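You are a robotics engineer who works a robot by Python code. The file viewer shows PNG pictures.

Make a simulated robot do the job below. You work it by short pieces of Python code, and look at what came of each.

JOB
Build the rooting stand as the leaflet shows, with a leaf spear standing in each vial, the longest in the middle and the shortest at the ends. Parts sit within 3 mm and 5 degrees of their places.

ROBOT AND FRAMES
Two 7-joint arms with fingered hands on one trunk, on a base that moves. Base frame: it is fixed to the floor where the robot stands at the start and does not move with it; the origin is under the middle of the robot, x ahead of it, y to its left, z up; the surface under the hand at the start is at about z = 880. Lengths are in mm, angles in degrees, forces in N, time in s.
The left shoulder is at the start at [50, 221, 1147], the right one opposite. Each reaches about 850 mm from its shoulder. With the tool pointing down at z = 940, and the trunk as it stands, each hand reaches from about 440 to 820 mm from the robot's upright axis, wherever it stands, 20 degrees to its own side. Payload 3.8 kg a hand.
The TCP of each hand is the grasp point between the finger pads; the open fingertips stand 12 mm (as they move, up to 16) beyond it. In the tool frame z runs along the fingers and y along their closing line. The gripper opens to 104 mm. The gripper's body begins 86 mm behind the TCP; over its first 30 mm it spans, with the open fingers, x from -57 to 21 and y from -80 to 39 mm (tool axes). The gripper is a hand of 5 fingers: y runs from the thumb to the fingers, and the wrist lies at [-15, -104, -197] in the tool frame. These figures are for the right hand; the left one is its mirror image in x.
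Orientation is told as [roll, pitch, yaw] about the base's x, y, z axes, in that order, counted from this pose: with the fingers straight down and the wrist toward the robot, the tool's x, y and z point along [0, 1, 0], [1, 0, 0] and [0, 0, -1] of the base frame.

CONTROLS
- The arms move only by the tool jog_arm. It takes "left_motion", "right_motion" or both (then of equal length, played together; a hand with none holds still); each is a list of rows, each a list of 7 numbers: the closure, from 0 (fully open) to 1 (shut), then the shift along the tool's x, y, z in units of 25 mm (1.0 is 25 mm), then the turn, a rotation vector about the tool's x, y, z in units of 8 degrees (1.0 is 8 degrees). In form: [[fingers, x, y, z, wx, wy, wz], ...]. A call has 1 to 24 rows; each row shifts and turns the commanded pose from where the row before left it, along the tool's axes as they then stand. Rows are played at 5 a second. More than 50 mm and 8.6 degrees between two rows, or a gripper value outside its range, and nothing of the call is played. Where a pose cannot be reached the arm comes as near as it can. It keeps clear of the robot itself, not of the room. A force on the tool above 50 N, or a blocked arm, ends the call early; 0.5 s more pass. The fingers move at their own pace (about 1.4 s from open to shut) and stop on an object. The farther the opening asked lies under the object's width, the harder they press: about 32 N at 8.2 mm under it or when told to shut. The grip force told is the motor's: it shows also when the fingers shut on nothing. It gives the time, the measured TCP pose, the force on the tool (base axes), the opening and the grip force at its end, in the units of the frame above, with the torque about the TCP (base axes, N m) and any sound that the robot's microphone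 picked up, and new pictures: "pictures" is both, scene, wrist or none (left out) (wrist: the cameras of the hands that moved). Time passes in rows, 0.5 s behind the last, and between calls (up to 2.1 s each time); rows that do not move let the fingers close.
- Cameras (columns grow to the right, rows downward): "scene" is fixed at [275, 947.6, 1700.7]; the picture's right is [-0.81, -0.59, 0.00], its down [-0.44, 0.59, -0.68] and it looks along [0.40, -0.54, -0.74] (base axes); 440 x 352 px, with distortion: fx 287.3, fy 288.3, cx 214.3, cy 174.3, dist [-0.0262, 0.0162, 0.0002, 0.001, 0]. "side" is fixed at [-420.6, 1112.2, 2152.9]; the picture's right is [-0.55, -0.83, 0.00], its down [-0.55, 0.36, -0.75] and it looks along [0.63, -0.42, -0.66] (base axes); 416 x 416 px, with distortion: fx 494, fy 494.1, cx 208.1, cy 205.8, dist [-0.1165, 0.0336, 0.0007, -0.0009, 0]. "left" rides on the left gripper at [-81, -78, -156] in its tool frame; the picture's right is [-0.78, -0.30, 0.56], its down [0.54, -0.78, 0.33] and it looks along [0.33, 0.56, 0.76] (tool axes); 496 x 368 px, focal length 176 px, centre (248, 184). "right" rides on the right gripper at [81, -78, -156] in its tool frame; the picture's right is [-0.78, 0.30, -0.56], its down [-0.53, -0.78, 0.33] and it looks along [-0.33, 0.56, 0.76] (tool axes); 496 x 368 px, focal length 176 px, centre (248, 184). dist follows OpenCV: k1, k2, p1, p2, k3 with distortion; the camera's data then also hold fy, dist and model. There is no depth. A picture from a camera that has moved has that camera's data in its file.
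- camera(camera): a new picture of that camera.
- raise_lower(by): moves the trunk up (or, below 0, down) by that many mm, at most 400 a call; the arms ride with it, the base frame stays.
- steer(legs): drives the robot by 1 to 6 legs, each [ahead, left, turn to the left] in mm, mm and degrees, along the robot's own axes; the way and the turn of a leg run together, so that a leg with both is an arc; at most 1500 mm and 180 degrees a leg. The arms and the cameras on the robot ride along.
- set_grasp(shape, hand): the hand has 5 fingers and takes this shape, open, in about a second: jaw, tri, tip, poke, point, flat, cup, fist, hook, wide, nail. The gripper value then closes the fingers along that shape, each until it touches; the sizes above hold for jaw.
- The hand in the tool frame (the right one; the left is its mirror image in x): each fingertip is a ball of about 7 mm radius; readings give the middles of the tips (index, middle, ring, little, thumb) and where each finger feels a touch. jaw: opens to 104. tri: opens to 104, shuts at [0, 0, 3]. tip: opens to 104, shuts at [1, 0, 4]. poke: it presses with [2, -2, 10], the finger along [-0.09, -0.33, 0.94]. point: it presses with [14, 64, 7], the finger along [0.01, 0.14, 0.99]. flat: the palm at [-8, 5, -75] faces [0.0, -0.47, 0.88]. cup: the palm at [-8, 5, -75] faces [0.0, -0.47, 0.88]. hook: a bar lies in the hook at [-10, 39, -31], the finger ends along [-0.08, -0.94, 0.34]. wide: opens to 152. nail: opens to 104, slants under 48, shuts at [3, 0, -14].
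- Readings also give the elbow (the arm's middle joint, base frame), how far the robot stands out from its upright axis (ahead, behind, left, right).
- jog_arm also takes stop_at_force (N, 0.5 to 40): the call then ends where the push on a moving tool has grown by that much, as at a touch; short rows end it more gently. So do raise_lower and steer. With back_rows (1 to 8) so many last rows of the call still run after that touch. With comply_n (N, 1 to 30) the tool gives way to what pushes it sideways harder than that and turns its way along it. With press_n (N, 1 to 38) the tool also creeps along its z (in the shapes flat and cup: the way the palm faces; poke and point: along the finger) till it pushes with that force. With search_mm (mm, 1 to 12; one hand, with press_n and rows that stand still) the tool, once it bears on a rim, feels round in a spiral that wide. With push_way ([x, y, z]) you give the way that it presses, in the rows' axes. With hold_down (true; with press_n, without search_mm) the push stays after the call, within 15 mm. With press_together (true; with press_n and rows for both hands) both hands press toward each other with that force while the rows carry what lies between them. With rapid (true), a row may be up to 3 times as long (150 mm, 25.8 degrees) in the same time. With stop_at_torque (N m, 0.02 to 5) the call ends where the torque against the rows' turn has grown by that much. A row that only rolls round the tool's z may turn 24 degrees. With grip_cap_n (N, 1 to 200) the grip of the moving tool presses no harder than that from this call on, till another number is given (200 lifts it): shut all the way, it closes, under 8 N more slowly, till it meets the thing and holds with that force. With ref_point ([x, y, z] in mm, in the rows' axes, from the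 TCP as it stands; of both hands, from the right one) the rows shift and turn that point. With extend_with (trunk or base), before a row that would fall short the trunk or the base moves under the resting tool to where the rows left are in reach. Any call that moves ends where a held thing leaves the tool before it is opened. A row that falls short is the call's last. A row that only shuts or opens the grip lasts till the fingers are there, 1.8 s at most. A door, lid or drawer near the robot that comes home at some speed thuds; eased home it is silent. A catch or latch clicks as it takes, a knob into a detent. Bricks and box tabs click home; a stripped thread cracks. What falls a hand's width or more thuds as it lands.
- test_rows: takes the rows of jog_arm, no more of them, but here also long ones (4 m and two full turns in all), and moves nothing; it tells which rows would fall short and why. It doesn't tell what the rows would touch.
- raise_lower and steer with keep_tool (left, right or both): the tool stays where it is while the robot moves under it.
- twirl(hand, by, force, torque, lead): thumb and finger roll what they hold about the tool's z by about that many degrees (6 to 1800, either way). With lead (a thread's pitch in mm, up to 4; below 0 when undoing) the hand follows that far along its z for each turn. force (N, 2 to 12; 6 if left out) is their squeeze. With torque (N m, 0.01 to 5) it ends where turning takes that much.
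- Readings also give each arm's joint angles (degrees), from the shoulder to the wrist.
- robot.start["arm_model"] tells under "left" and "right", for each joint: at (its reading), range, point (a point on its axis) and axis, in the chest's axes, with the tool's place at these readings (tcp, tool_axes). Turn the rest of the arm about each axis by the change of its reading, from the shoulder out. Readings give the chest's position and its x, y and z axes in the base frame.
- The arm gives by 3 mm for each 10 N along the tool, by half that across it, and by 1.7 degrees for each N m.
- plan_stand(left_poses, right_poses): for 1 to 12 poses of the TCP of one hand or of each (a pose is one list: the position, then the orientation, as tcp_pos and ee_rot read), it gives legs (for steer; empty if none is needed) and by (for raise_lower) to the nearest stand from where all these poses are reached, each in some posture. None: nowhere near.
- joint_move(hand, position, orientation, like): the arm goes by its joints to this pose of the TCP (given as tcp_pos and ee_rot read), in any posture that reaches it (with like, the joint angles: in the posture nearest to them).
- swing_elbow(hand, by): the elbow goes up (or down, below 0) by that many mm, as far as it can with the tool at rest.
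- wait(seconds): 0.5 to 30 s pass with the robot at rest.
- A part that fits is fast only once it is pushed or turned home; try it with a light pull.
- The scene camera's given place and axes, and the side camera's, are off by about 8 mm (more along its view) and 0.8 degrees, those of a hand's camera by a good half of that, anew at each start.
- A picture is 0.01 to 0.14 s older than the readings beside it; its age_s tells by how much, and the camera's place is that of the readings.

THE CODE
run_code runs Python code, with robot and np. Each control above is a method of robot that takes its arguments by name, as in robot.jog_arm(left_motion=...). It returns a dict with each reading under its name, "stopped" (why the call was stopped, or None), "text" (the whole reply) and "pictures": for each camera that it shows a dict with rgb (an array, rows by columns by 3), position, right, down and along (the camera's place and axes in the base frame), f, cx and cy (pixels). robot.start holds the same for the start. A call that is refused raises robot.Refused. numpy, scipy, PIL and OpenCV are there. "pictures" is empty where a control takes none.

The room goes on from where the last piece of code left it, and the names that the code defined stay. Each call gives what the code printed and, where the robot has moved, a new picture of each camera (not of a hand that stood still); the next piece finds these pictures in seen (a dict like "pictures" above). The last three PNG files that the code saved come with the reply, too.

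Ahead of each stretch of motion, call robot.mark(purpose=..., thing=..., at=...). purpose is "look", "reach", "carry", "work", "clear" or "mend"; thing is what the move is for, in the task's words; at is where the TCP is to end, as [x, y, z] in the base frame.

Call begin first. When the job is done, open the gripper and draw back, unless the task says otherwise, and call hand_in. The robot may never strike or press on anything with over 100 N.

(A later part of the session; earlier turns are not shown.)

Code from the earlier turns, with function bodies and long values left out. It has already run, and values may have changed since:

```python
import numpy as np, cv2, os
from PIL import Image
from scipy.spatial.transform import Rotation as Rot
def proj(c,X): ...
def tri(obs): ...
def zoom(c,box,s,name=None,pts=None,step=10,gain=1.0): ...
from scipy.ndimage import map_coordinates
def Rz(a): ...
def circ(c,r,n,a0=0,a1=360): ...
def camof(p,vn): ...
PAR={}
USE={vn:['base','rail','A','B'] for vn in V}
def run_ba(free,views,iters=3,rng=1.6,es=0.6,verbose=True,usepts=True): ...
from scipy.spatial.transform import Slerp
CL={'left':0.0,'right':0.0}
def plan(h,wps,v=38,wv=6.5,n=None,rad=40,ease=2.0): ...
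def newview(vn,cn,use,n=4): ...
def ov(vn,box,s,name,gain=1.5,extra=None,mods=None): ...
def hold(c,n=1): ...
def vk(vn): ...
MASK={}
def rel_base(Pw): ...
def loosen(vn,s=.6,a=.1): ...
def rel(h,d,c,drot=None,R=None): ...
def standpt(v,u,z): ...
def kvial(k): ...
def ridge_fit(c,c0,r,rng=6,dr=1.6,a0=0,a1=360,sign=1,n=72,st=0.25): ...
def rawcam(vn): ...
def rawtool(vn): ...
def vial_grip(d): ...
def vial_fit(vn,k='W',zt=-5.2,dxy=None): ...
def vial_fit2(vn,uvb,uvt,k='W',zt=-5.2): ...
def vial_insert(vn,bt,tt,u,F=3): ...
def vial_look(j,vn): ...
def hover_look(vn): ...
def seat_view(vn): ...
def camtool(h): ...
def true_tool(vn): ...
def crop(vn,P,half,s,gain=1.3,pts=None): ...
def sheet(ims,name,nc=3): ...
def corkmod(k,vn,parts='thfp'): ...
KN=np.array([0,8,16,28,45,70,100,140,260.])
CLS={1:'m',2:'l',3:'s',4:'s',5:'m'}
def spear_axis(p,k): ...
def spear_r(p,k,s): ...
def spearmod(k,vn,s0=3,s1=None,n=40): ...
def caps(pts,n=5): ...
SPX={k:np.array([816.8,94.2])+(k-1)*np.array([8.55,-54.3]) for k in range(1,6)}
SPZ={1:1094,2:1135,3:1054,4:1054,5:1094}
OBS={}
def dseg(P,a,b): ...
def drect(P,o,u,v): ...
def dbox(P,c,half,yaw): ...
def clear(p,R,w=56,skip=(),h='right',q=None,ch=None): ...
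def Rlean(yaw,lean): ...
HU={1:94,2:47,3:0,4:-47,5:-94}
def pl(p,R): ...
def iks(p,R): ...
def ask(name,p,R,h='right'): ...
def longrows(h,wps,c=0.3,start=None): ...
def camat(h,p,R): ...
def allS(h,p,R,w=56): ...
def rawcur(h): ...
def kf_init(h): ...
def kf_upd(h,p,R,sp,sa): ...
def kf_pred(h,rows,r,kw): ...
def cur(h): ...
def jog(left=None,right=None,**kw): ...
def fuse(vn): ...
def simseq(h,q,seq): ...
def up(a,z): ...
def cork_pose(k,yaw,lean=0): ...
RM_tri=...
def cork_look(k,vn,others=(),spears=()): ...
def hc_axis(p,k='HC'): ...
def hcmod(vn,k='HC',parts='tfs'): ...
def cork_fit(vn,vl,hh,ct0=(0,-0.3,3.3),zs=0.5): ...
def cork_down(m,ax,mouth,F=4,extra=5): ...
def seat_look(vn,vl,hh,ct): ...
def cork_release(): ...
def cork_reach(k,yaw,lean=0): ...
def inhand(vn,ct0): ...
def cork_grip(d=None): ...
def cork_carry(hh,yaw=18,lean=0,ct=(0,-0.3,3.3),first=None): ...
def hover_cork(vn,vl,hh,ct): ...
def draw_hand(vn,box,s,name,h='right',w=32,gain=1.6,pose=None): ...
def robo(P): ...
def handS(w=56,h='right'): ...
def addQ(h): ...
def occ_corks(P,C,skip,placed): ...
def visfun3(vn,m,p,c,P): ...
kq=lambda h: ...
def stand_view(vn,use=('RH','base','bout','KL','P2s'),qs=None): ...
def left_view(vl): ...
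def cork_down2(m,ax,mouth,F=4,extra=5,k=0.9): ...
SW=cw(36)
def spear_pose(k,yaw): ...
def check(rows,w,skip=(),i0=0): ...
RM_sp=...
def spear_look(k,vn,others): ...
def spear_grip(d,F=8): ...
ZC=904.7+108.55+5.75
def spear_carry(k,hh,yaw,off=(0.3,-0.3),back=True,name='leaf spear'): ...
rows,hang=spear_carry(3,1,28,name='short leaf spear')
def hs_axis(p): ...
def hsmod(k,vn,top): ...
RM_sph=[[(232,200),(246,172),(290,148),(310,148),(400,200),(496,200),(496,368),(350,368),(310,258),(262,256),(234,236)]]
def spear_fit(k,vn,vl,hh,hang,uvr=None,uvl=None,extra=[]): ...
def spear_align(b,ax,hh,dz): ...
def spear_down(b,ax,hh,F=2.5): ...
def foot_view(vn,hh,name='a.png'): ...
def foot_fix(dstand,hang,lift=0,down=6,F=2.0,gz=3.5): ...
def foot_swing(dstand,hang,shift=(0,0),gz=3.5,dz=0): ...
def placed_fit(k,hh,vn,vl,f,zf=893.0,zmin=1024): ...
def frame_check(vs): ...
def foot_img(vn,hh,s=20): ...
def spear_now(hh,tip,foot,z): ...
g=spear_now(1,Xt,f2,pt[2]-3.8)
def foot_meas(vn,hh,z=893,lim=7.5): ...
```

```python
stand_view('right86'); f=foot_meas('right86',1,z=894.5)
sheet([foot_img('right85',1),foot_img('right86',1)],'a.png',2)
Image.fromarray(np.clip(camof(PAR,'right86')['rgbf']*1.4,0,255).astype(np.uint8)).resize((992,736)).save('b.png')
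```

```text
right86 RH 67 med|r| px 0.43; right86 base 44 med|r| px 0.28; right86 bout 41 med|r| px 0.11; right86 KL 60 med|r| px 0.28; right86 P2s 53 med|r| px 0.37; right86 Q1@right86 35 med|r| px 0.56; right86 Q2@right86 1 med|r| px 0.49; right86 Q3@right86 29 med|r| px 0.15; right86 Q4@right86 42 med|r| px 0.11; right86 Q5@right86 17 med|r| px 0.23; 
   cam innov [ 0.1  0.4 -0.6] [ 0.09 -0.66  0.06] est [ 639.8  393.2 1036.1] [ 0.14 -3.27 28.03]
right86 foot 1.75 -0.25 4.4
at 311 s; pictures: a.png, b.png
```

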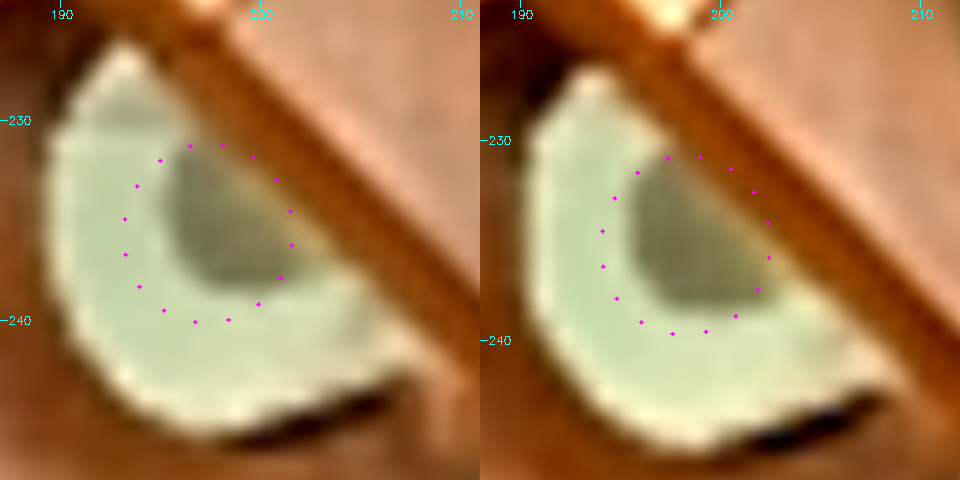

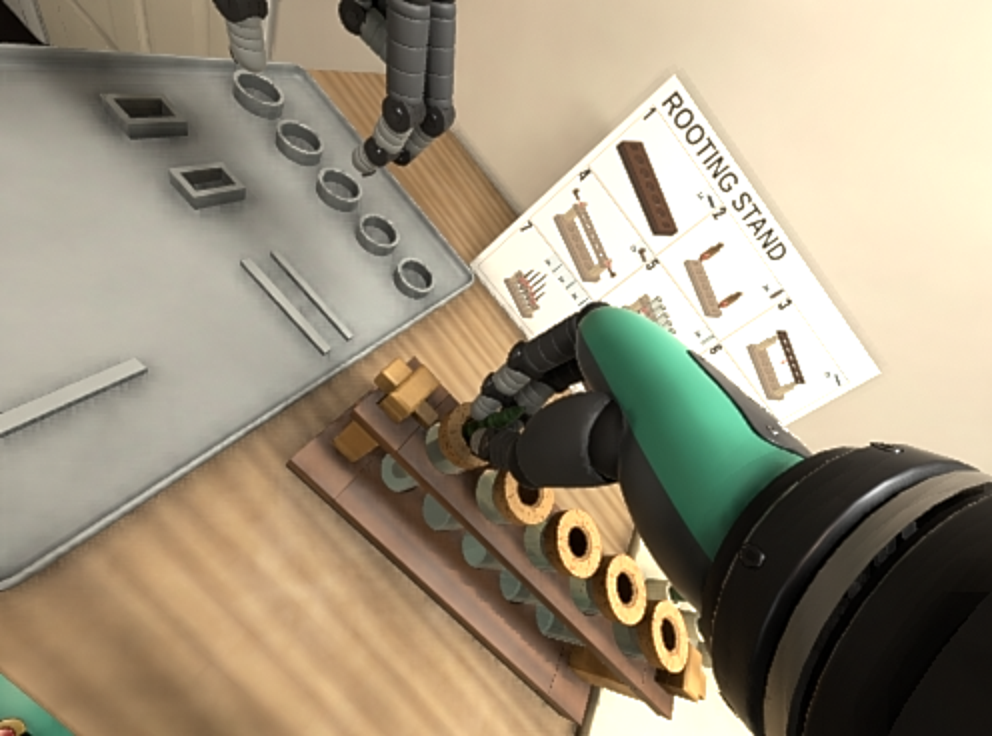

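```python
p,R=cur('right'); d=Rz(PAR['byaw'])@np.r_[-1.6,0.25,0]; g=p+R@np.array([0,1.5,3.5]); w=np.cross([0,0,-1.],d)/136.5; D=Rot.from_rotvec(w).as_matrix(); dp=g+D@(p-g)-p
rows=[rel('right',dp,1,np.degrees(w),R=R),rel('right',[0,0,-0.7],1,R=D@R),rel('right',[0,0,-0.8],1,R=D@R),rel('right',[0,0,-0.7],1,R=D@R)]
r=jog(right=rows)
```

```text
right pos [640.0, 394.1, 1034.5] rot [0.6, -2.9, 28.0] F [-0.4, -0.3, 3.4] T [-0.01, -0.02, 0.0] w 0.0 gf 2.4 q [106, 18, -84, 105, -118, 80, -111]
   tips [[7.7, 10.7, 4.4], [-9.2, 2.5, 3.4], [-24.4, -5.1, -59.8], [-35.7, -8.1, -65.0], [0.1, -5.3, 3.3]] touch [[4.0, 7.8, 4.7], [-2.4, 1.4, 4.5], None, None, [-1.3, 1.4, 4.1]] meanF None
at 313 s; pictures: scene, side
```

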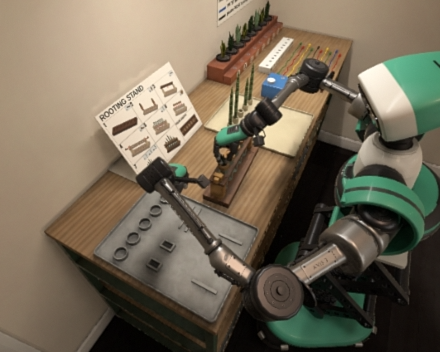

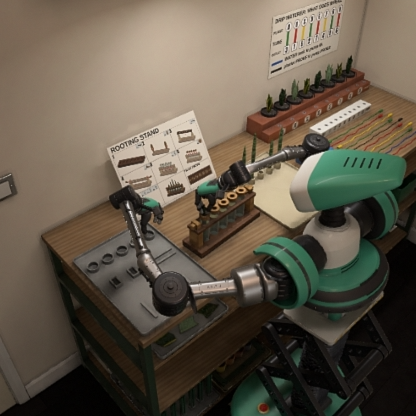

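```python
stand_view('right87'); f=foot_meas('right87',1,z=893)
sheet([foot_img('right86',1),foot_img('right87',1)],'a.png',2)
```

```text
right87 RH 67 med|r| px 0.43; right87 base 45 med|r| px 0.26; right87 bout 41 med|r| px 0.1; right87 KL 58 med|r| px 0.32; right87 P2s 50 med|r| px 0.41; right87 Q1@right87 33 med|r| px 0.5; right87 Q2@right87 1 med|r| px 0.45; right87 Q3@right87 29 med|r| px 0.17; right87 Q4@right87 36 med|r| px 0.19; right87 Q5@right87 16 med|r| px 0.31; 
   cam innov [ 0.3 -0.   0.9] [ 0.32 -0.19  0.03] est [ 639.9  393.2 1034. ] [ 0.46 -2.7  28.02]
right87 foot 2.5 -0.5 3.2
at 313 s; pictures: a.png
```

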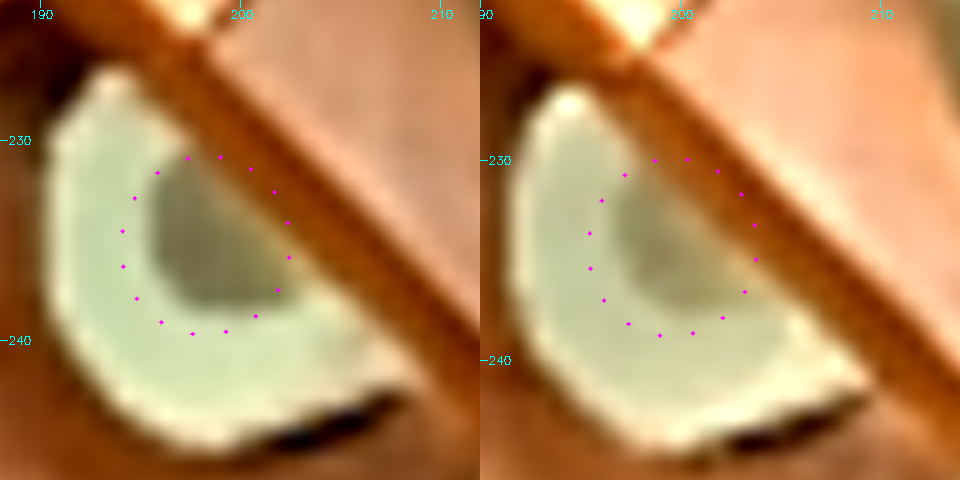

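```python
robot.mark(purpose='clear',thing='short leaf spear',at=[640.,393.,1100.])
r=jog(right=hold(SW,1))
```

```text
right pos [641.1, 393.9, 1032.7] rot [0.5, -2.8, 28.1] F [-0.5, 0.0, -0.3] T [-0.01, 0.02, 0.0] w 36.5 gf 0.1 q [105, 18, -84, 105, -118, 80, -111]
   tips [[8.2, 25.6, 2.8], [-8.3, 25.3, 4.4], [-24.6, -6.9, -56.0], [-35.7, -8.6, -62.3], [-0.7, -27.0, 3.2]] touch None meanF [0.11, 0.0, 0.88]
at 314 s; pictures: scene, right, side
```

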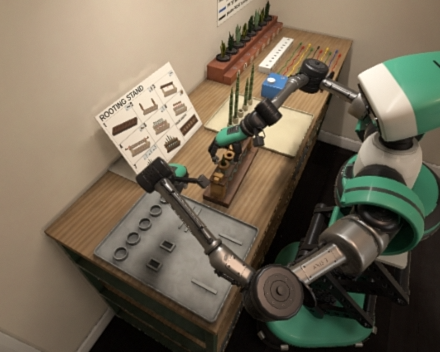

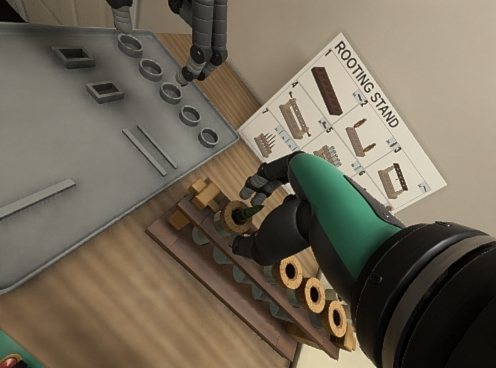

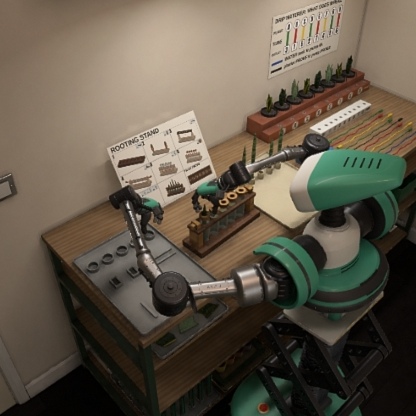

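```python
stand_view('right88'); f=foot_meas('right88',1,z=893)
sheet([foot_img('right87',1),foot_img('right88',1)],'b.png',2)
left_view('left88'); b,ax=placed_fit(3,1,'right88','left88',f)
```

```text
right88 RH 67 med|r| px 0.44; right88 base 43 med|r| px 0.24; right88 bout 40 med|r| px 0.08; right88 KL 56 med|r| px 0.29; right88 P2s 51 med|r| px 0.39; right88 Q1@right88 44 med|r| px 0.38; right88 Q2@right88 3 med|r| px 0.53; right88 Q3@right88 28 med|r| px 0.13; right88 Q4@right88 33 med|r| px 0.14; right88 Q5@right88 17 med|r| px 0.35; 
   cam innov [ 0.5  0.1 -0.9] [ 0.22 -0.15  0.08] est [ 639.9  393.2 1033.9] [ 0.47 -2.73 28.03]
right88 foot 2.5 -0.75 3.2
right88 PS@right88 45 med|r| px 0.3; left88 PS@left88 24 med|r| px 0.25; 
foot [  2.5   -0.74 -11.69] at cork [ -0.34  -0.08 105.27] tip [ -1.6    0.21 156.95] tilt -1.43 0.04
at 314 s; pictures: b.png, a.png
```

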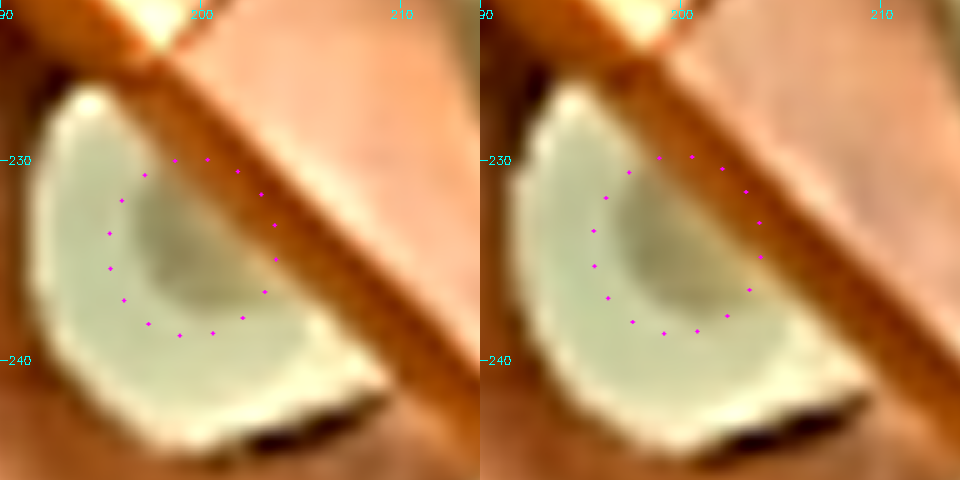

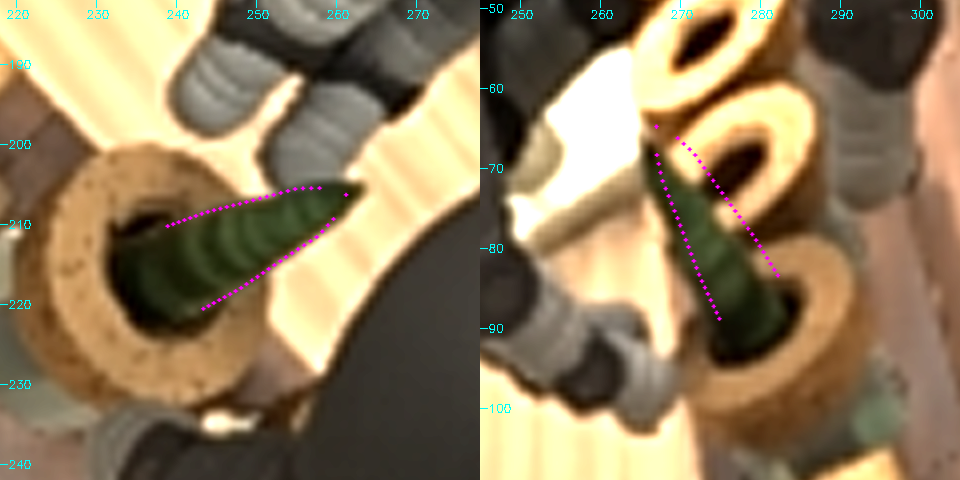

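```python
T=tri([(camof(PAR,'right88'),(263.3,205.3)),(camof(PAR,'left88'),(265.3,66.0))]); print(T, rel_base(T[0])-[0,HU[1],0])
print(SPX)
print({k:round(v,2) for k,v in PAR.items() if k.startswith('S') })
```

```text
(array([ 644.34,  395.  , 1060.99]), [array([-0.2,  0.1]), array([-0.2, -0.1])]) [  1.48  -1.18 156.3 ]
{1: array([816.87,  94.12]), 2: array([825.84,  39.71]), 3: array([834.02, -14.56]), 4: array([842.28, -68.92]), 5: array([ 850.76, -123.33])}
{'S4x': np.float64(840.76), 'S4y': np.float64(-68.68), 'S4z': np.float64(1053.78), 'S5x': np.float64(846.84), 'S5y': np.float64(-119.9), 'S5z': np.float64(1096.16), 'S1x': np.float64(816.1), 'S1y': np.float64(94.33), 'S1z': np.float64(1095.27), 'S3x': np.float64(833.76), 'S3y': np.float64(-15.0), 'S3z': np.float64(1053.48), 'S2x': np.float64(825.12), 'S2y': np.float64(39.28), 'S2z': np.float64(1134.99), 'S1tx': np.float64(817.38), 'S1ty': np.float64(94.22), 'S1tz': np.float64(1093.84), 'S1bx': np.float64(816.37), 'S1by': np.float64(94.02), 'S1bz': 886, 'S2tx': np.float64(825.91), 'S2ty': np.float64(39.76), 'S2tz': np.float64(1135.02), 'S2bx': np.float64(825.76), 'S2by': np.float64(39.66), 'S2bz': 886, 'S3tx': np.float64(834.1), 'S3ty': np.float64(-14.69), 'S3tz': np.float64(1053.89), 'S3bx': np.float64(833.95), 'S3by': np.float64(-14.44), 'S3bz': 886, 'S4tx': np.float64(842.37), 'S4ty': np.float64(-69.09), 'S4tz': np.float64(1053.96), 'S4bx': np.float64(842.2), 'S4by': np.float64(-68.75), 'S4bz': 886, 'S5tx': np.float64(850.75), 'S5ty': np.float64(-123.54), 'S5tz': 1094, 'S5bx': np.float64(850.78), 'S5by': np.float64(-123.11), 'S5bz': 886}
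at 314 s; pictures: none, as the robot has not moved
```

```python
print(KN,CLS)
for k in (3,1,2): print(k,np.round(spear_r(PAR,k,np.array(KN)),2))
print(PAR['hsr'],PAR['hsk'])
del OBS['S3']
PSP={}
def add_placed(k,hh):
    X=standpt(0,HU[hh],893)[:2]; OBS.pop(f'S{k}',None); PSP[hh]=k
    OBS[f'V{hh}']=(lambda X,zt:lambda P:dseg(P,np.r_[X,1000],np.r_[X,zt-5])-7)(X,SPZ[k]+7.7)
add_placed(3,1)
print(RM_sp, RM_sph, RM_tri)
```

```text
[  0.   8.  16.  28.  45.  70. 100. 140. 260.] {1: 'm', 2: 'l', 3: 's', 4: 's', 5: 'm'}
3 [0.92 3.21 4.13 5.64 6.74 7.66 7.61 7.15 6.4 ]
1 [0.68 2.94 3.58 5.06 6.27 7.33 7.44 7.3  6.87]
2 [0.55 2.31 3.38 4.25 5.84 6.69 7.62 7.56 7.39]
7.233180856235353 0.012
[[(246, 172), (290, 148), (310, 148), (400, 200), (496, 200), (496, 368), (350, 368), (310, 258), (262, 268), (224, 256), (226, 232), (256, 230), (268, 212), (283, 193), (264, 208), (238, 202), (238, 182)]] [[(232, 200), (246, 172), (290, 148), (310, 148), (400, 200), (496, 200), (496, 368), (350, 368), (310, 258), (262, 256), (234, 236)]] [[(252, 160), (290, 148), (310, 148), (400, 200), (496, 200), (496, 368), (350, 368), (310, 258), (262, 272), (222, 262), (222, 238), (252, 236), (268, 212), (283, 193), (262, 203), (238, 198), (238, 182)]]
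at 314 s; pictures: none, as the robot has not moved
```

```python
print(np.round(rel_base(np.array([PAR['Q1x'],PAR['Q1y'],ZC]))-[0,HU[1],0],2))
def spear_reach(k,yaw,depth,rise,front=105,pitch=0,v=40,zfly=None):
    p,R=cur('right'); Rg=Rlean(yaw,0)@Rot.from_euler('x',pitch,degrees=True).as_matrix()
    g=np.r_[SPX[k],SPZ[k]-depth]-Rg@np.array([1.0,0.6,0]); zt=SPZ[k]+38
    sl=Slerp([0,1],Rot.from_matrix([R,Rg])); w1=np.r_[p[:2],p[2]+rise]
    w2=np.array([g[0]-front,g[1]+25,max(zt+8,zfly or 0)]); w3=np.r_[g[:2],zt]
    rows=plan('right',[(w1,None,SW),(w2,sl(0.85).as_matrix(),SW),(w3,Rg,SW),(g,Rg,SW)],v=v,rad=[28,80,22],ease=2.5)
    for rw in rows: rw[0]=SW
    print([np.round(q).astype(int).tolist() for q,Q in plan.poses])
    print([clear(q,Q,36) for q,Q in plan.poses])
    check(rows,36,(f'S{k}',),2); return rows,g
rows,g=spear_reach(5,-20,64,85)
```

```text
[ -0.25   0.19 114.31]
[[640, 393, 1039], [640, 393, 1065], [640, 391, 1104], [647, 361, 1120], [655, 322, 1122], [663, 284, 1124], [672, 245, 1125], [680, 206, 1127], [688, 168, 1129], [696, 129, 1130], [704, 91, 1132], [713, 52, 1134], [721, 13, 1135], [729, -25, 1137], [742, -62, 1138], [764, -94, 1138], [799, -112, 1136], [837, -121, 1132], [850, -124, 1098], [850, -124, 1059], [850, -124, 1034], [850, -124, 1030]]
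[(8.5, 'index', 'V1'), (9.2, 'index', 'V1'), (35.0, 'index', 'V1'), (52.5, 'index', 'V1'), (75.3, 'index', 'V1'), (96.3, 'index', 'corks'), (97.8, 'index', 'corks'), (99.5, 'index', 'corks'), (106.3, 'index', 'corks'), (90.0, 'middle', 'S1'), (79.1, 'middle', 'S2'), (62.1, 'middle', 'S2'), (56.6, 'index', 'S2'), (69.8, 'index', 'S2'), (92.8, 'middle', 'S5'), (65.4, 'middle', 'S5'), (37.0, 'index', 'S5'), (26.5, 'index', 'S5'), (11.7, 'index', 'S5'), (11.2, 'index', 'S5'), (11.2, 'index', 'S5'), (11.2, 'index', 'S5')]
22 rows (32.2, 'thumb', 'S4')
q end [ 100.   66.  -80.   82. -117.   75. -134.] min [ 100.   17.  -84.   78. -117.   75. -141.] max [ 112.   74.  -73.  116. -105.   92. -111.]
every row is in reach
at 314 s; pictures: scene, side
```

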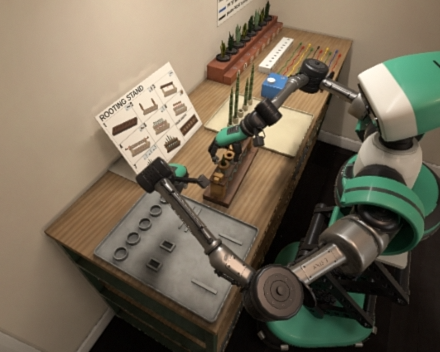

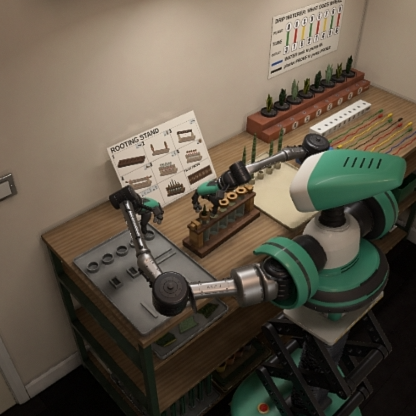

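```python
def spear_reach(k,yaw,depth,rise,front=105,pitch=0,v=40,zfly=None,over=48):
    p,R=cur('right'); Rg=Rlean(yaw,0)@Rot.from_euler('x',pitch,degrees=True).as_matrix()
    g=np.r_[SPX[k],SPZ[k]-depth]-Rg@np.array([1.0,0.6,0]); zt=SPZ[k]+over
    sl=Slerp([0,1],Rot.from_matrix([R,Rg])); w1=np.r_[p[:2],p[2]+rise]
    w2=np.array([g[0]-front,g[1]+25,max(zt,zfly or 0)]); w3=np.r_[g[:2],zt]
    rows=plan('right',[(w1,None,SW),(w2,sl(0.85).as_matrix(),SW),(w3,Rg,SW),(g,Rg,SW)],v=v,rad=[28,80,22],ease=3)
    for rw in rows: rw[0]=SW
    print([np.round(q).astype(int).tolist() for q,Q in plan.poses])
    print([clear(q,Q,36)[0] for q,Q in plan.poses])
    check(rows,36,(f'S{k}',),2); return rows,g
rows,g=spear_reach(5,-20,28,88,v=38)
robot.mark(purpose='reach',thing='mid-length leaf spear',at=[float(g[0]),float(g[1]),1030.])
r=jog(right=rows)
```

```text
[[640, 393, 1037], [640, 393, 1057], [640, 393, 1091], [643, 378, 1121], [651, 342, 1124], [659, 305, 1125], [666, 269, 1127], [674, 233, 1128], [682, 196, 1130], [690, 160, 1131], [697, 123, 1133], [705, 87, 1134], [713, 51, 1136], [721, 14, 1137], [729, -22, 1139], [740, -58, 1140], [759, -89, 1141], [790, -109, 1142], [826, -118, 1142], [850, -124, 1121], [850, -124, 1087], [850, -124, 1069], [850, -124, 1066]]
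[8.5, 8.5, 24.4, 49.7, 64.2, 90.4, 99.7, 101.7, 102.6, 108.1, 88.8, 77.4, 62.6, 57.4, 69.0, 92.7, 72.4, 47.4, 34.9, 23.3, 11.2, 11.2, 11.2]
23 rows (24.4, 'index', 'V1')
q end [ 104.   64.  -79.   80. -116.   79. -137.] min [ 104.   17.  -84.   75. -118.   79. -141.] max [ 112.   74.  -73.  116. -105.   93. -111.]
every row is in reach
right pos [848.5, -124.7, 1065.4] rot [-0.3, 0.0, -20.0] F [0.2, -0.7, 0.4] T [-0.01, 0.03, 0.0] w 36.5 gf 0.0 q [100, 64, -75, 80, -117, 80, -137]
   tips [[8.2, 25.6, 2.8], [-8.3, 25.3, 4.4], [-25.1, -6.8, -54.7], [-35.7, -8.6, -62.3], [-0.6, -26.5, 3.3]] touch None meanF None
   kf innov [-1.4 -0.6 -0.6] [-0.28  0.1   0.  ] est [ 849.4 -124.3 1065.8] [ -0.06   0.   -20.01]
at 320 s; pictures: scene, right, side
```

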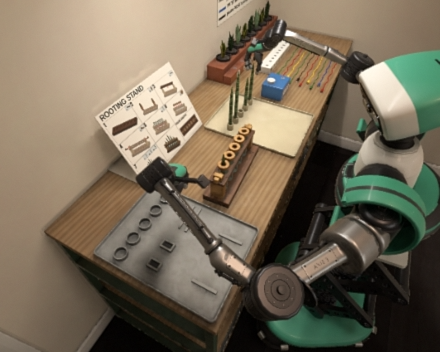

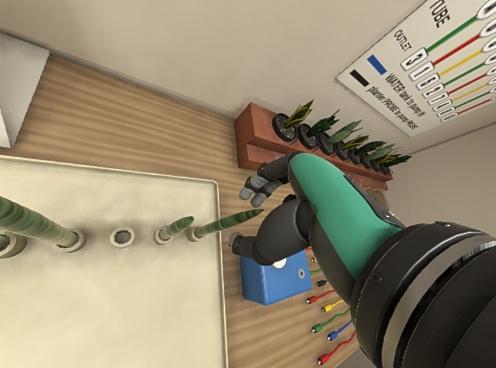

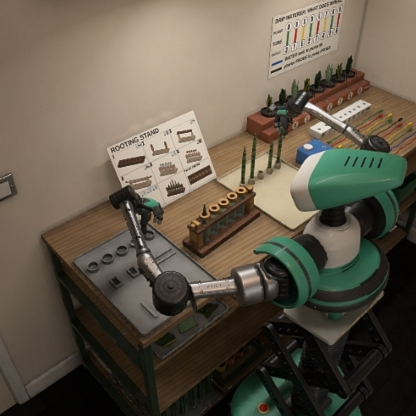

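```python
ct=spear_look(5,'right89',(4,1,2))
```

```text
right89 S5@right89 100 med|r| px 0.17; right89 S4@right89 94 med|r| px 0.28; right89 S2@right89 65 med|r| px 0.13; 
   cam innov [-0.1  2.1 -0.9] [-0.08  0.25  0.21] est [ 849.4 -123.3 1065.4] [ -0.11   0.08 -19.93]
tool [ 849.3 -122.1 1064.9] [ -0.22   0.21 -19.81] spear at fingertip level in tool [-0.74  1.84  3.5 ] tip [ -0.9   1.7 -29.1]
at 320 s; pictures: a.png
```

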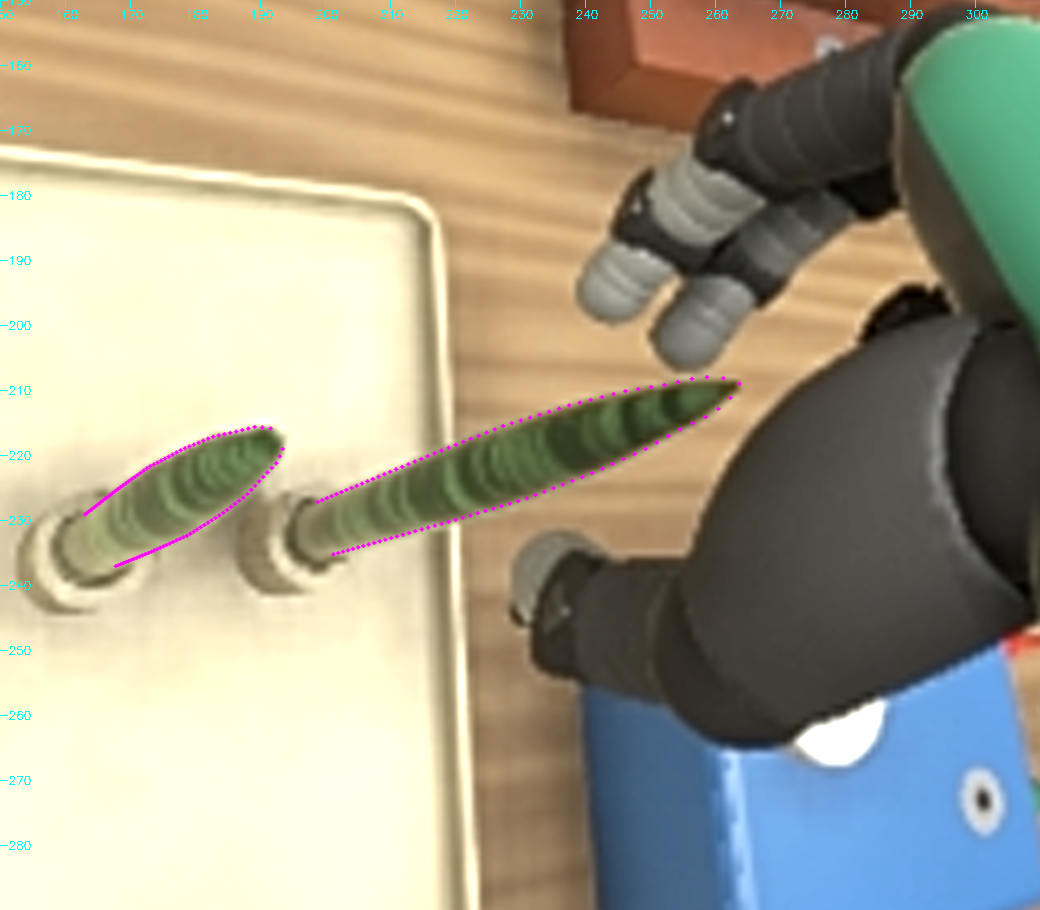

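```python
def spear_take(ct,dz,F,tgt=(1.0,1.0),fr=(0.25,0.5,0.25)):
    d=np.array([ct[0]-tgt[0],ct[1]-tgt[1],dz])
    rows=[[SW]+[float(x) for x in d*f/25]+[0,0,0] for f in fr]+hold(1,1)
    r=jog(right=rows,grip_cap_n=F)
    if r['right_finger_force']<F*0.6: r=jog(right=hold(1,2))
    return r
r=spear_take(ct,35,5)
```

```text
right pos [850.0, -125.7, 1032.1] rot [-0.3, 0.0, -20.0] F [-0.5, -0.4, -0.1] T [0.01, -0.01, 0.03] w 1.6 gf 3.4 q [97, 65, -76, 82, -118, 76, -135]
   tips [[8.4, 0.2, 4.2], [-9.0, 6.9, 4.0], [-25.3, -6.9, -57.2], [-36.4, -7.5, -63.5], [0.2, -10.8, 2.7]] touch [[3.0, 0.5, 3.9], [-5.0, 3.4, 3.9], None, None, [-0.7, -5.1, 3.5]] meanF None
   kf innov [ 0.5 -0.4  1.7] [-0.21 -0.01 -0.07] est [ 849.6 -125.4 1030.7] [ -0.14   0.07 -19.94]
at 322 s; pictures: scene, right, side
```

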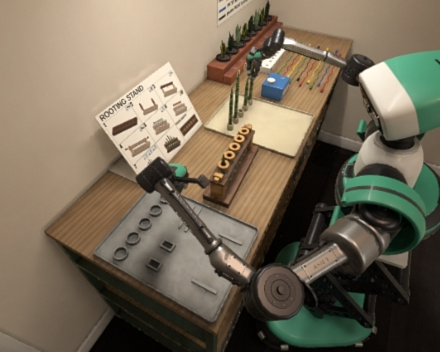

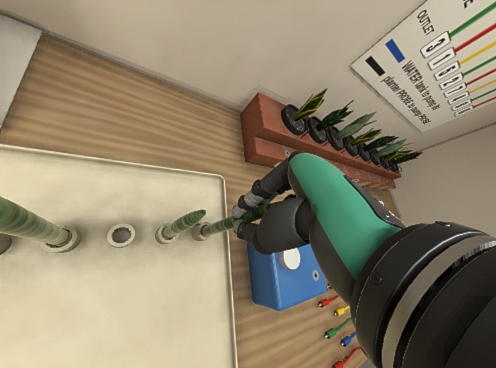

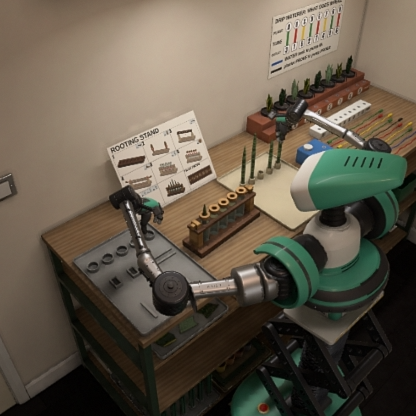

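```python
newview('right90','right',[],6); MASK['right90']=RM_sph; loosen('right90',1.2,.2)
USE['right90']=[spearmod(j,'right90',n=50) for j in (4,2)]
run_ba(vk('right90'),['right90'],iters=4,rng=2.0,usepts=False)
USE['right90'].append(spearmod(5,'right90',n=50))
ov('right90',(150,170,310,270),6.5,'a.png',gain=1.6)
print(np.round(true_tool('right90')[0],1))
rows,hang=spear_carry(5,2,25,off=(-1.0,0.0),name='mid-length leaf spear'); print(hang)
```

```text
right90 S4@right90 97 med|r| px 0.25; right90 S2@right90 52 med|r| px 0.17; 
[ 849.7 -122.8 1032. ]
spear clearance (18.8, 'corks') [(14.4, 'corks'), (4.2, 'corks'), (2.5, 'corks')]
[[850, -125, 1033], [850, -125, 1044], [850, -125, 1068], [845, -125, 1096], [827, -123, 1119], [803, -121, 1135], [781, -111, 1149]]
26 rows (34.0, 'thumb', 'S4')
q end [ 114.   18.  -71.   95. -105.   94. -122.] min [  97.   18.  -76.   79. -118.   77. -140.] max [ 115.   70.  -67.  105. -103.  100. -122.]
Traceback (most recent call last):
  File "code208", line 7, in <module>
    rows,hang=spear_carry(5,2,25,off=(-1.0,0.0),name='mid-length leaf spear'); print(hang)
              ~~~~~~~~~~~^^^^^^^^^^^^^^^^^^^^^^^^^^^^^^^^^^^^^^^^^^^^^^^^^^^^
  File "code165", line 15, in spear_carry
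    check(rows,6,(f'S{k}',)); return rows,hang
    ~~~~~^^^^^^^^^^^^^^^^^^^
  File "code160", line 9, in check
    print(len(rows),'rows',min(clear(q,Q,w,skip) for q,Q in plan.poses[i0:])); sim('right'); tx=robot.test_rows(right_motion=rows)['text'].split('\n')[0]; print(tx); assert tx.startswith('every')
                                                                                                ~~~~~~~~~~~~~~~^^^^^^^^^^^^^^^^^^^
Refused: the rows must be a list of 1 to 24 entries
at 322 s; pictures: a.png
```

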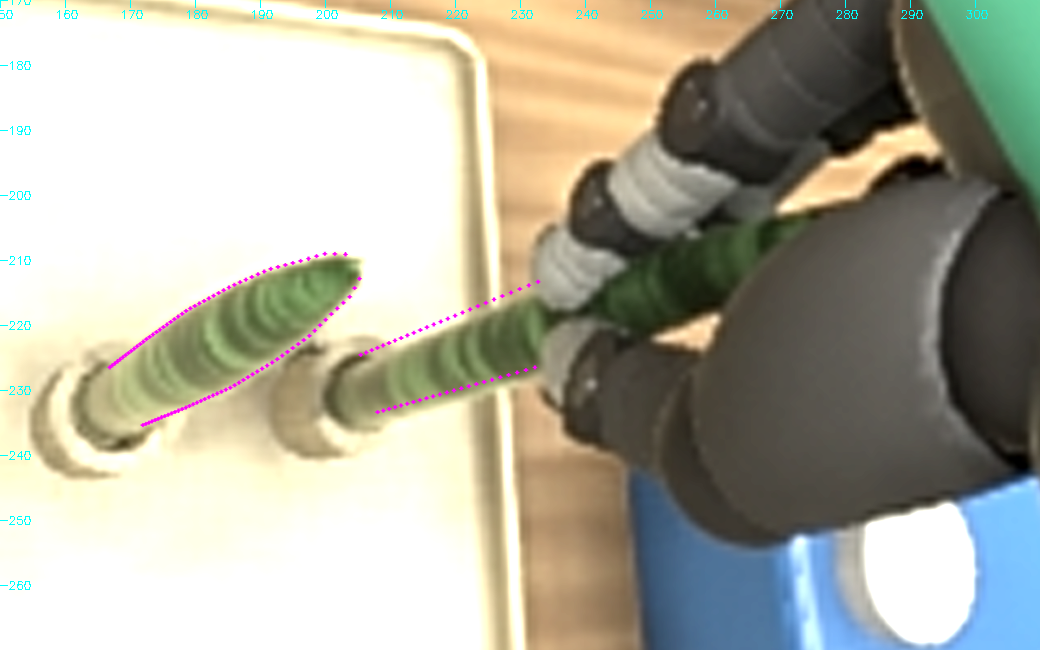

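```python
def spear_carry(k,hh,yaw,off=(0.3,-0.3),name='leaf spear',hang=None,back=80,gap=12,Rh=None,lift=75):
    p,R=cur('right'); Rh=Rlean(yaw,0) if Rh is None else Rh; hang=hang or p[2]-885.3; Q=np.array([PAR[f'Q{hh}x'],PAR[f'Q{hh}y']])
    tgt=np.r_[Q,ZC+gap+hang]-Rh@np.array([off[0],off[1],0]); zt=tgt[2]+16
    robot.mark(purpose='carry',thing=name,at=[float(x) for x in tgt-[0,0,126+gap]])
    sl=Slerp([0,1],Rot.from_matrix([R,Rh]))
    w1=np.r_[p[:2],p[2]+lift]; w2=np.array([p[0]-back,p[1]+8,p[2]+125]); w3=np.r_[w2[:2]+(tgt[:2]-w2[:2])*0.35,zt]
    wps=[(w1,None,1),(w2,sl(0.1).as_matrix(),1),(w3,sl(0.45).as_matrix(),1),(np.r_[tgt[:2],zt],Rh,1),(tgt,Rh,1)]
    rows=plan('right',wps,v=30,rad=[35,45,60,15],ease=3.5)
    if len(rows)>24: rows=plan('right',wps,v=30,rad=[35,45,60,15],ease=3.5,n=24)
    for rw in rows: rw[0]=1.0
    dm=[]
    for q,Qq in plan.poses:
        P=np.array([q-[0,0,s] for s in np.linspace(0,hang,25)]); dm.append(min((round(float(f(P).min()-7.5),1),o) for o,f in OBS.items() if o not in(f'S{k}','table')))
    print('spear clearance',min(dm[:-3]),dm[-3:]); print([np.round(q).astype(int).tolist() for q,Qq in plan.poses[:7]])
    check(rows,6,(f'S{k}',)); return rows,hang
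rows,hang=spear_carry(5,2,25,off=(-1.0,0.0),name='mid-length leaf spear')
r=jog(right=rows)
```

```text
spear clearance (20.8, 'corks') [(17.4, 'corks'), (6.4, 'corks'), (4.5, 'corks')]
[[850, -125, 1033], [850, -125, 1046], [850, -125, 1072], [842, -125, 1102], [820, -122, 1124], [793, -118, 1141], [771, -102, 1156]]
24 rows (34.1, 'thumb', 'S4')
q end [ 114.   18.  -71.   94. -104.   94. -122.] min [  97.   18.  -76.   79. -118.   77. -140.] max [ 115.   70.  -67.  104. -102.  100. -122.]
every row is in reach
right pos [653.7, 349.4, 1176.9] rot [0.1, 0.2, 24.7] F [-0.3, 0.0, -0.9] T [0.02, 0.01, -0.03] w 0.3 gf 4.4 q [116, 19, -72, 94, -103, 93, -122]
   tips [[8.7, 2.0, 3.7], [-9.0, 6.9, 4.0], [-24.3, -5.5, -64.0], [-36.2, -6.4, -69.3], [1.0, -10.8, 3.0]] touch [[4.8, -1.2, 3.8], [-3.6, 3.4, 4.2], None, None, [-0.2, -4.1, 2.7]] meanF None
   kf innov [ 2.3 -1.5  0.5] [ 0.01  0.22 -0.3 ] est [ 652.5  350.5 1176.7] [ 0.04  0.05 24.91]
at 328 s; pictures: scene, right, side
```

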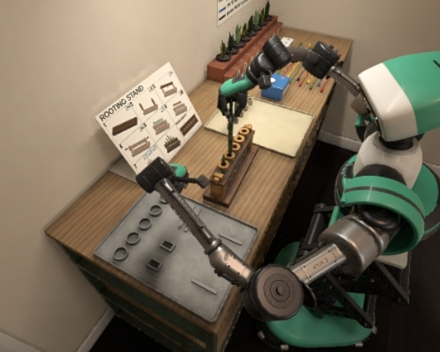

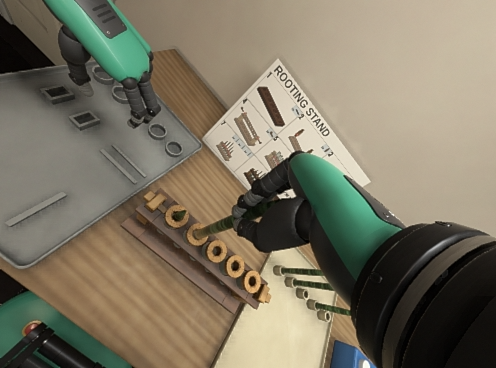

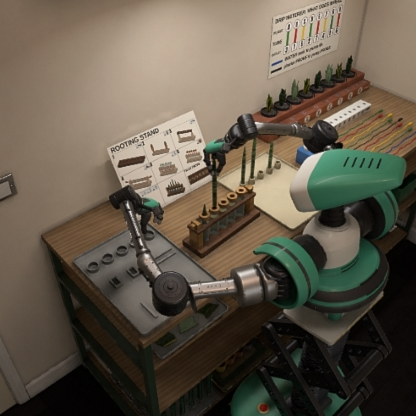

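```python
stand_view('right91',qs=[3,4,5]); left_view('left91')
Q=np.array([PAR['Q2x'],PAR['Q2y'],ZC])
sheet([crop(v,Q+[0,0,25],30,8,gain=1.7,pts=circ(Q,9,16)[0]) for v in ('right91','left91')],'b.png',2)
b,ax=spear_fit(5,'right91','left91',2,hang)
```

```text
right91 RH 89 med|r| px 0.33; right91 base 15 med|r| px 0.14; right91 bout 36 med|r| px 0.05; right91 KL 37 med|r| px 0.36; right91 P2s 53 med|r| px 0.37; right91 Q3@right91 38 med|r| px 0.08; right91 Q4@right91 27 med|r| px 0.13; right91 Q5@right91 48 med|r| px 0.26; 
   cam innov [-0.3  0.1  0.1] [ 0.13  0.13 -0.13] est [ 652.4  350.5 1176.8] [ 0.1   0.07 24.86]
right91 HS@right91 69 med|r| px 0.2; left91 HS@left91 57 med|r| px 0.12; 
foot-hole [-2.55  0.45 13.33] grip-hole [  1.27   0.58 154.29] grip in tool [-0.38  0.81  3.5 ] hang 144.5 tilt 1.55 0.05 {'HSbx': 0.28, 'HSby': 0.33, 'HSbz': 0.41, 'HSa': 0.3, 'HSb': 0.26}
at 328 s; pictures: b.png, a.png
```

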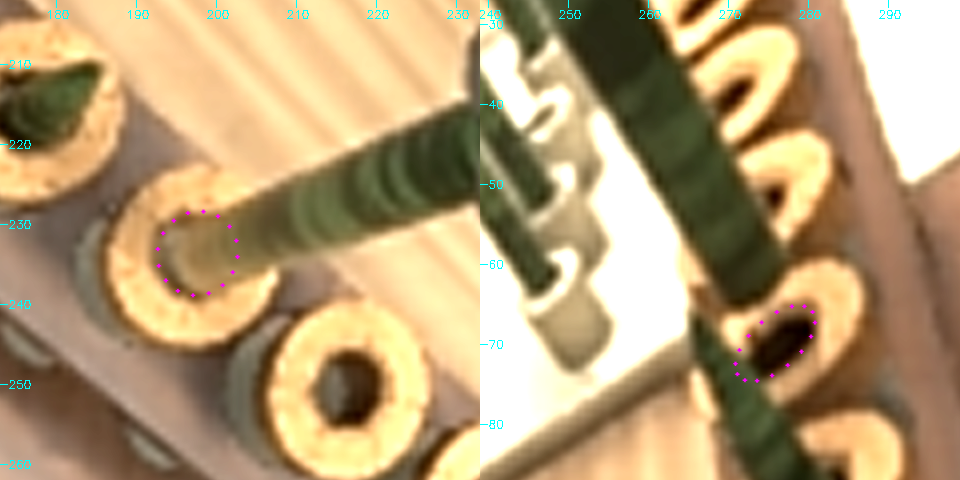

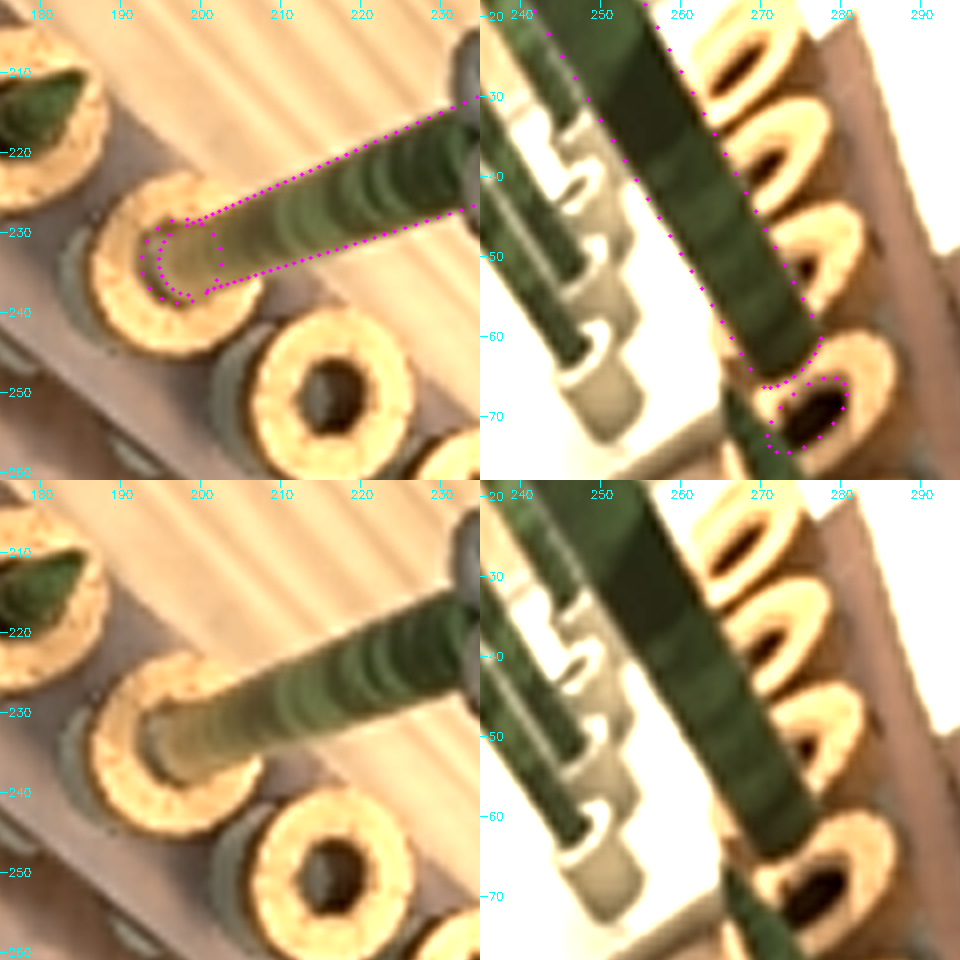

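```python
def spear_in(b,ax,hh,zend=898,F=2.5):
    gap=b[2]-ZC; rows,R2=spear_align(b,ax,hh,gap-5); tot=ZC+5-zend; last=[9,4]; first=[3,3,4,5,10]
    mid=(tot-sum(first)-sum(last))/5
    rows+=[rel('right',[0,0,-s],CL['right'],R=R2) for s in first+[mid]*5+last]
    z0=cur('right')[0][2]; r=jog(right=rows,stop_at_force=F); print('foot z',round(b[2]-(z0-cur('right')[0][2]),1)); return r
r=spear_in(b,ax,2)
```

```text
shift [-1.37 -0.58  0.03] turn [ 0.05 -1.55  0.  ]
right pos [653.3, 348.8, 1044.0] rot [-0.4, -1.4, 24.7] F [-0.5, 0.6, -0.9] T [-0.02, -0.03, 0.0] w 0.2 gf 5.0 q [105, 24, -82, 108, -116, 84, -112]
   tips [[8.6, 0.4, 4.2], [-8.7, 5.8, 3.7], [-24.3, -5.5, -64.0], [-36.2, -6.4, -69.3], [-0.4, -10.4, 2.8]] touch [[4.1, -1.0, 3.7], [-5.4, 2.5, 4.0], None, None, [-1.1, -4.0, 2.4]] meanF None
   kf innov [ 2.3 -1.2  1.5] [ 0.11  0.   -0.17] est [ 651.5  349.8 1042.8] [-0.5  -1.37 24.84]
foot z 898.3
at 334 s; pictures: scene, right, side
```

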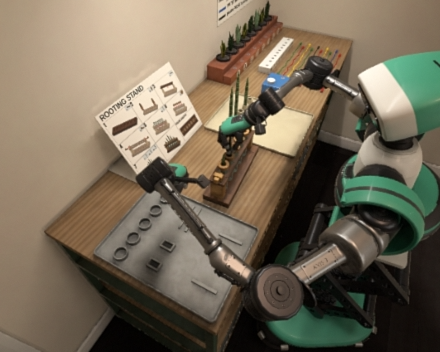

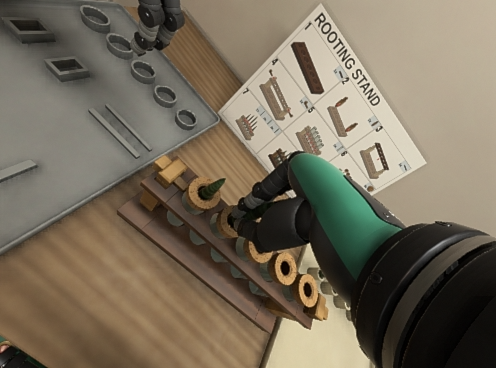

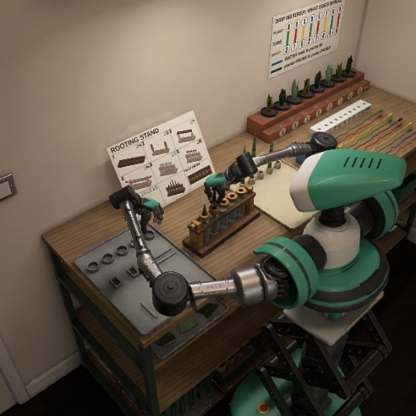

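```python
def foot_img(vn,hh,s=20,z=893):
    c=camof(PAR,vn); X=standpt(0,HU[hh],z); u=np.round(proj(c,X)[0]).astype(int); b=(u[0]-10,u[1]-12,u[0]+14,u[1]+12); g=c['rgbf']
    m=g[u[1]-3:u[1]+8,u[0]-6:u[0]+2].reshape(-1,3); lo,hi=m.min()-3,m.max()+5; im=np.clip((g-lo)/(hi-lo)*255,0,255).astype(np.uint8)
    return zoom(im,b,s,None,pts=proj(c,circ(X,7.3,16)[0]))
stand_view('right92',qs=[1,4,5]); pt,Rt=true_tool('right92'); zf=pt[2]-144.5; print(np.round(pt,1),zf)
f=foot_meas('right92',2,z=zf)
sheet([foot_img('right92',2,z=zf),crop('right92',standpt(0,HU[2],960),40,6,gain=1.7)],'a.png',2)
```

```text
right92 RH 70 med|r| px 0.45; right92 base 40 med|r| px 0.26; right92 bout 37 med|r| px 0.07; right92 KL 41 med|r| px 0.43; right92 P2s 55 med|r| px 0.56; right92 Q1@right92 45 med|r| px 0.23; right92 Q4@right92 24 med|r| px 0.18; right92 Q5@right92 41 med|r| px 0.29; 
   cam innov [ 0.3 -0.9 -0.2] [ 0.2  -0.03  0.05] est [ 651.6  349.5 1042.7] [-0.46 -1.41 24.86]
[ 651.8  348.9 1042.6] 898.092889456889
right92 foot 2.0 -3.75 2.6
at 334 s; pictures: a.png
```

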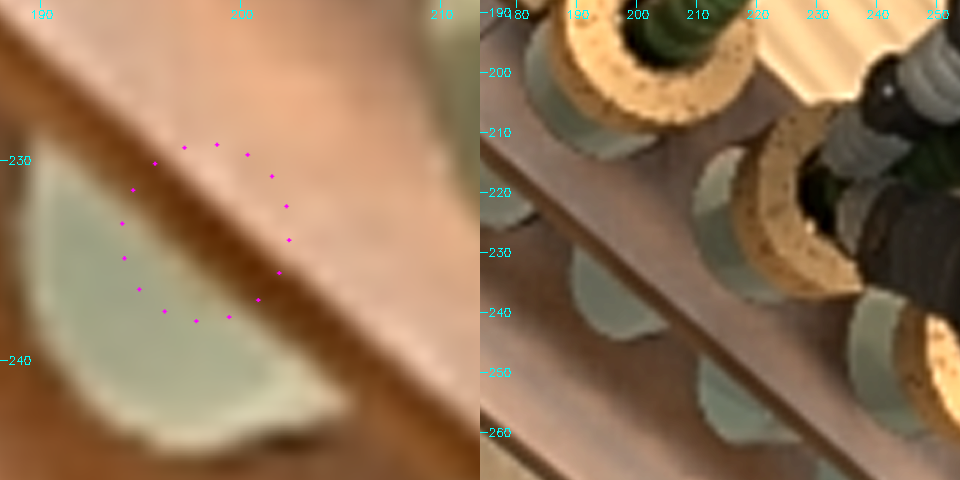

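```python
def foot_enh(vn,hh,z,s=20,span=14):
    c=camof(PAR,vn); X=standpt(0,HU[hh],z); u=np.round(proj(c,X)[0]).astype(int); b=(u[0]-12,u[1]-10,u[0]+12,u[1]+14); g=c['rgbf']
    d=c['position']-X; a=np.degrees(np.arctan2(d[1],d[0])); P=proj(c,circ(X,12,10,a,a+60)[0]); ref=np.array([np.median(map_coordinates(g[...,i],P.T[::-1],order=1)) for i in range(3)])
    im=np.clip((g-ref)/span*128+128,0,255).astype(np.uint8)
    return zoom(im,b,s,None,pts=proj(c,circ(X,7.3,16)[0]))
left_view('left92')
sheet([foot_enh('right92',2,zf),foot_enh('right88',1,893),crop('left92',standpt(0,HU[2],930),30,8,gain=2.2,pts=circ(standpt(0,HU[2],zf),7.3,16)[0]),crop('left92',standpt(0,HU[2],1040),30,8,gain=1.8)],'a.png',2)
```

```text
at 334 s; pictures: a.png
```

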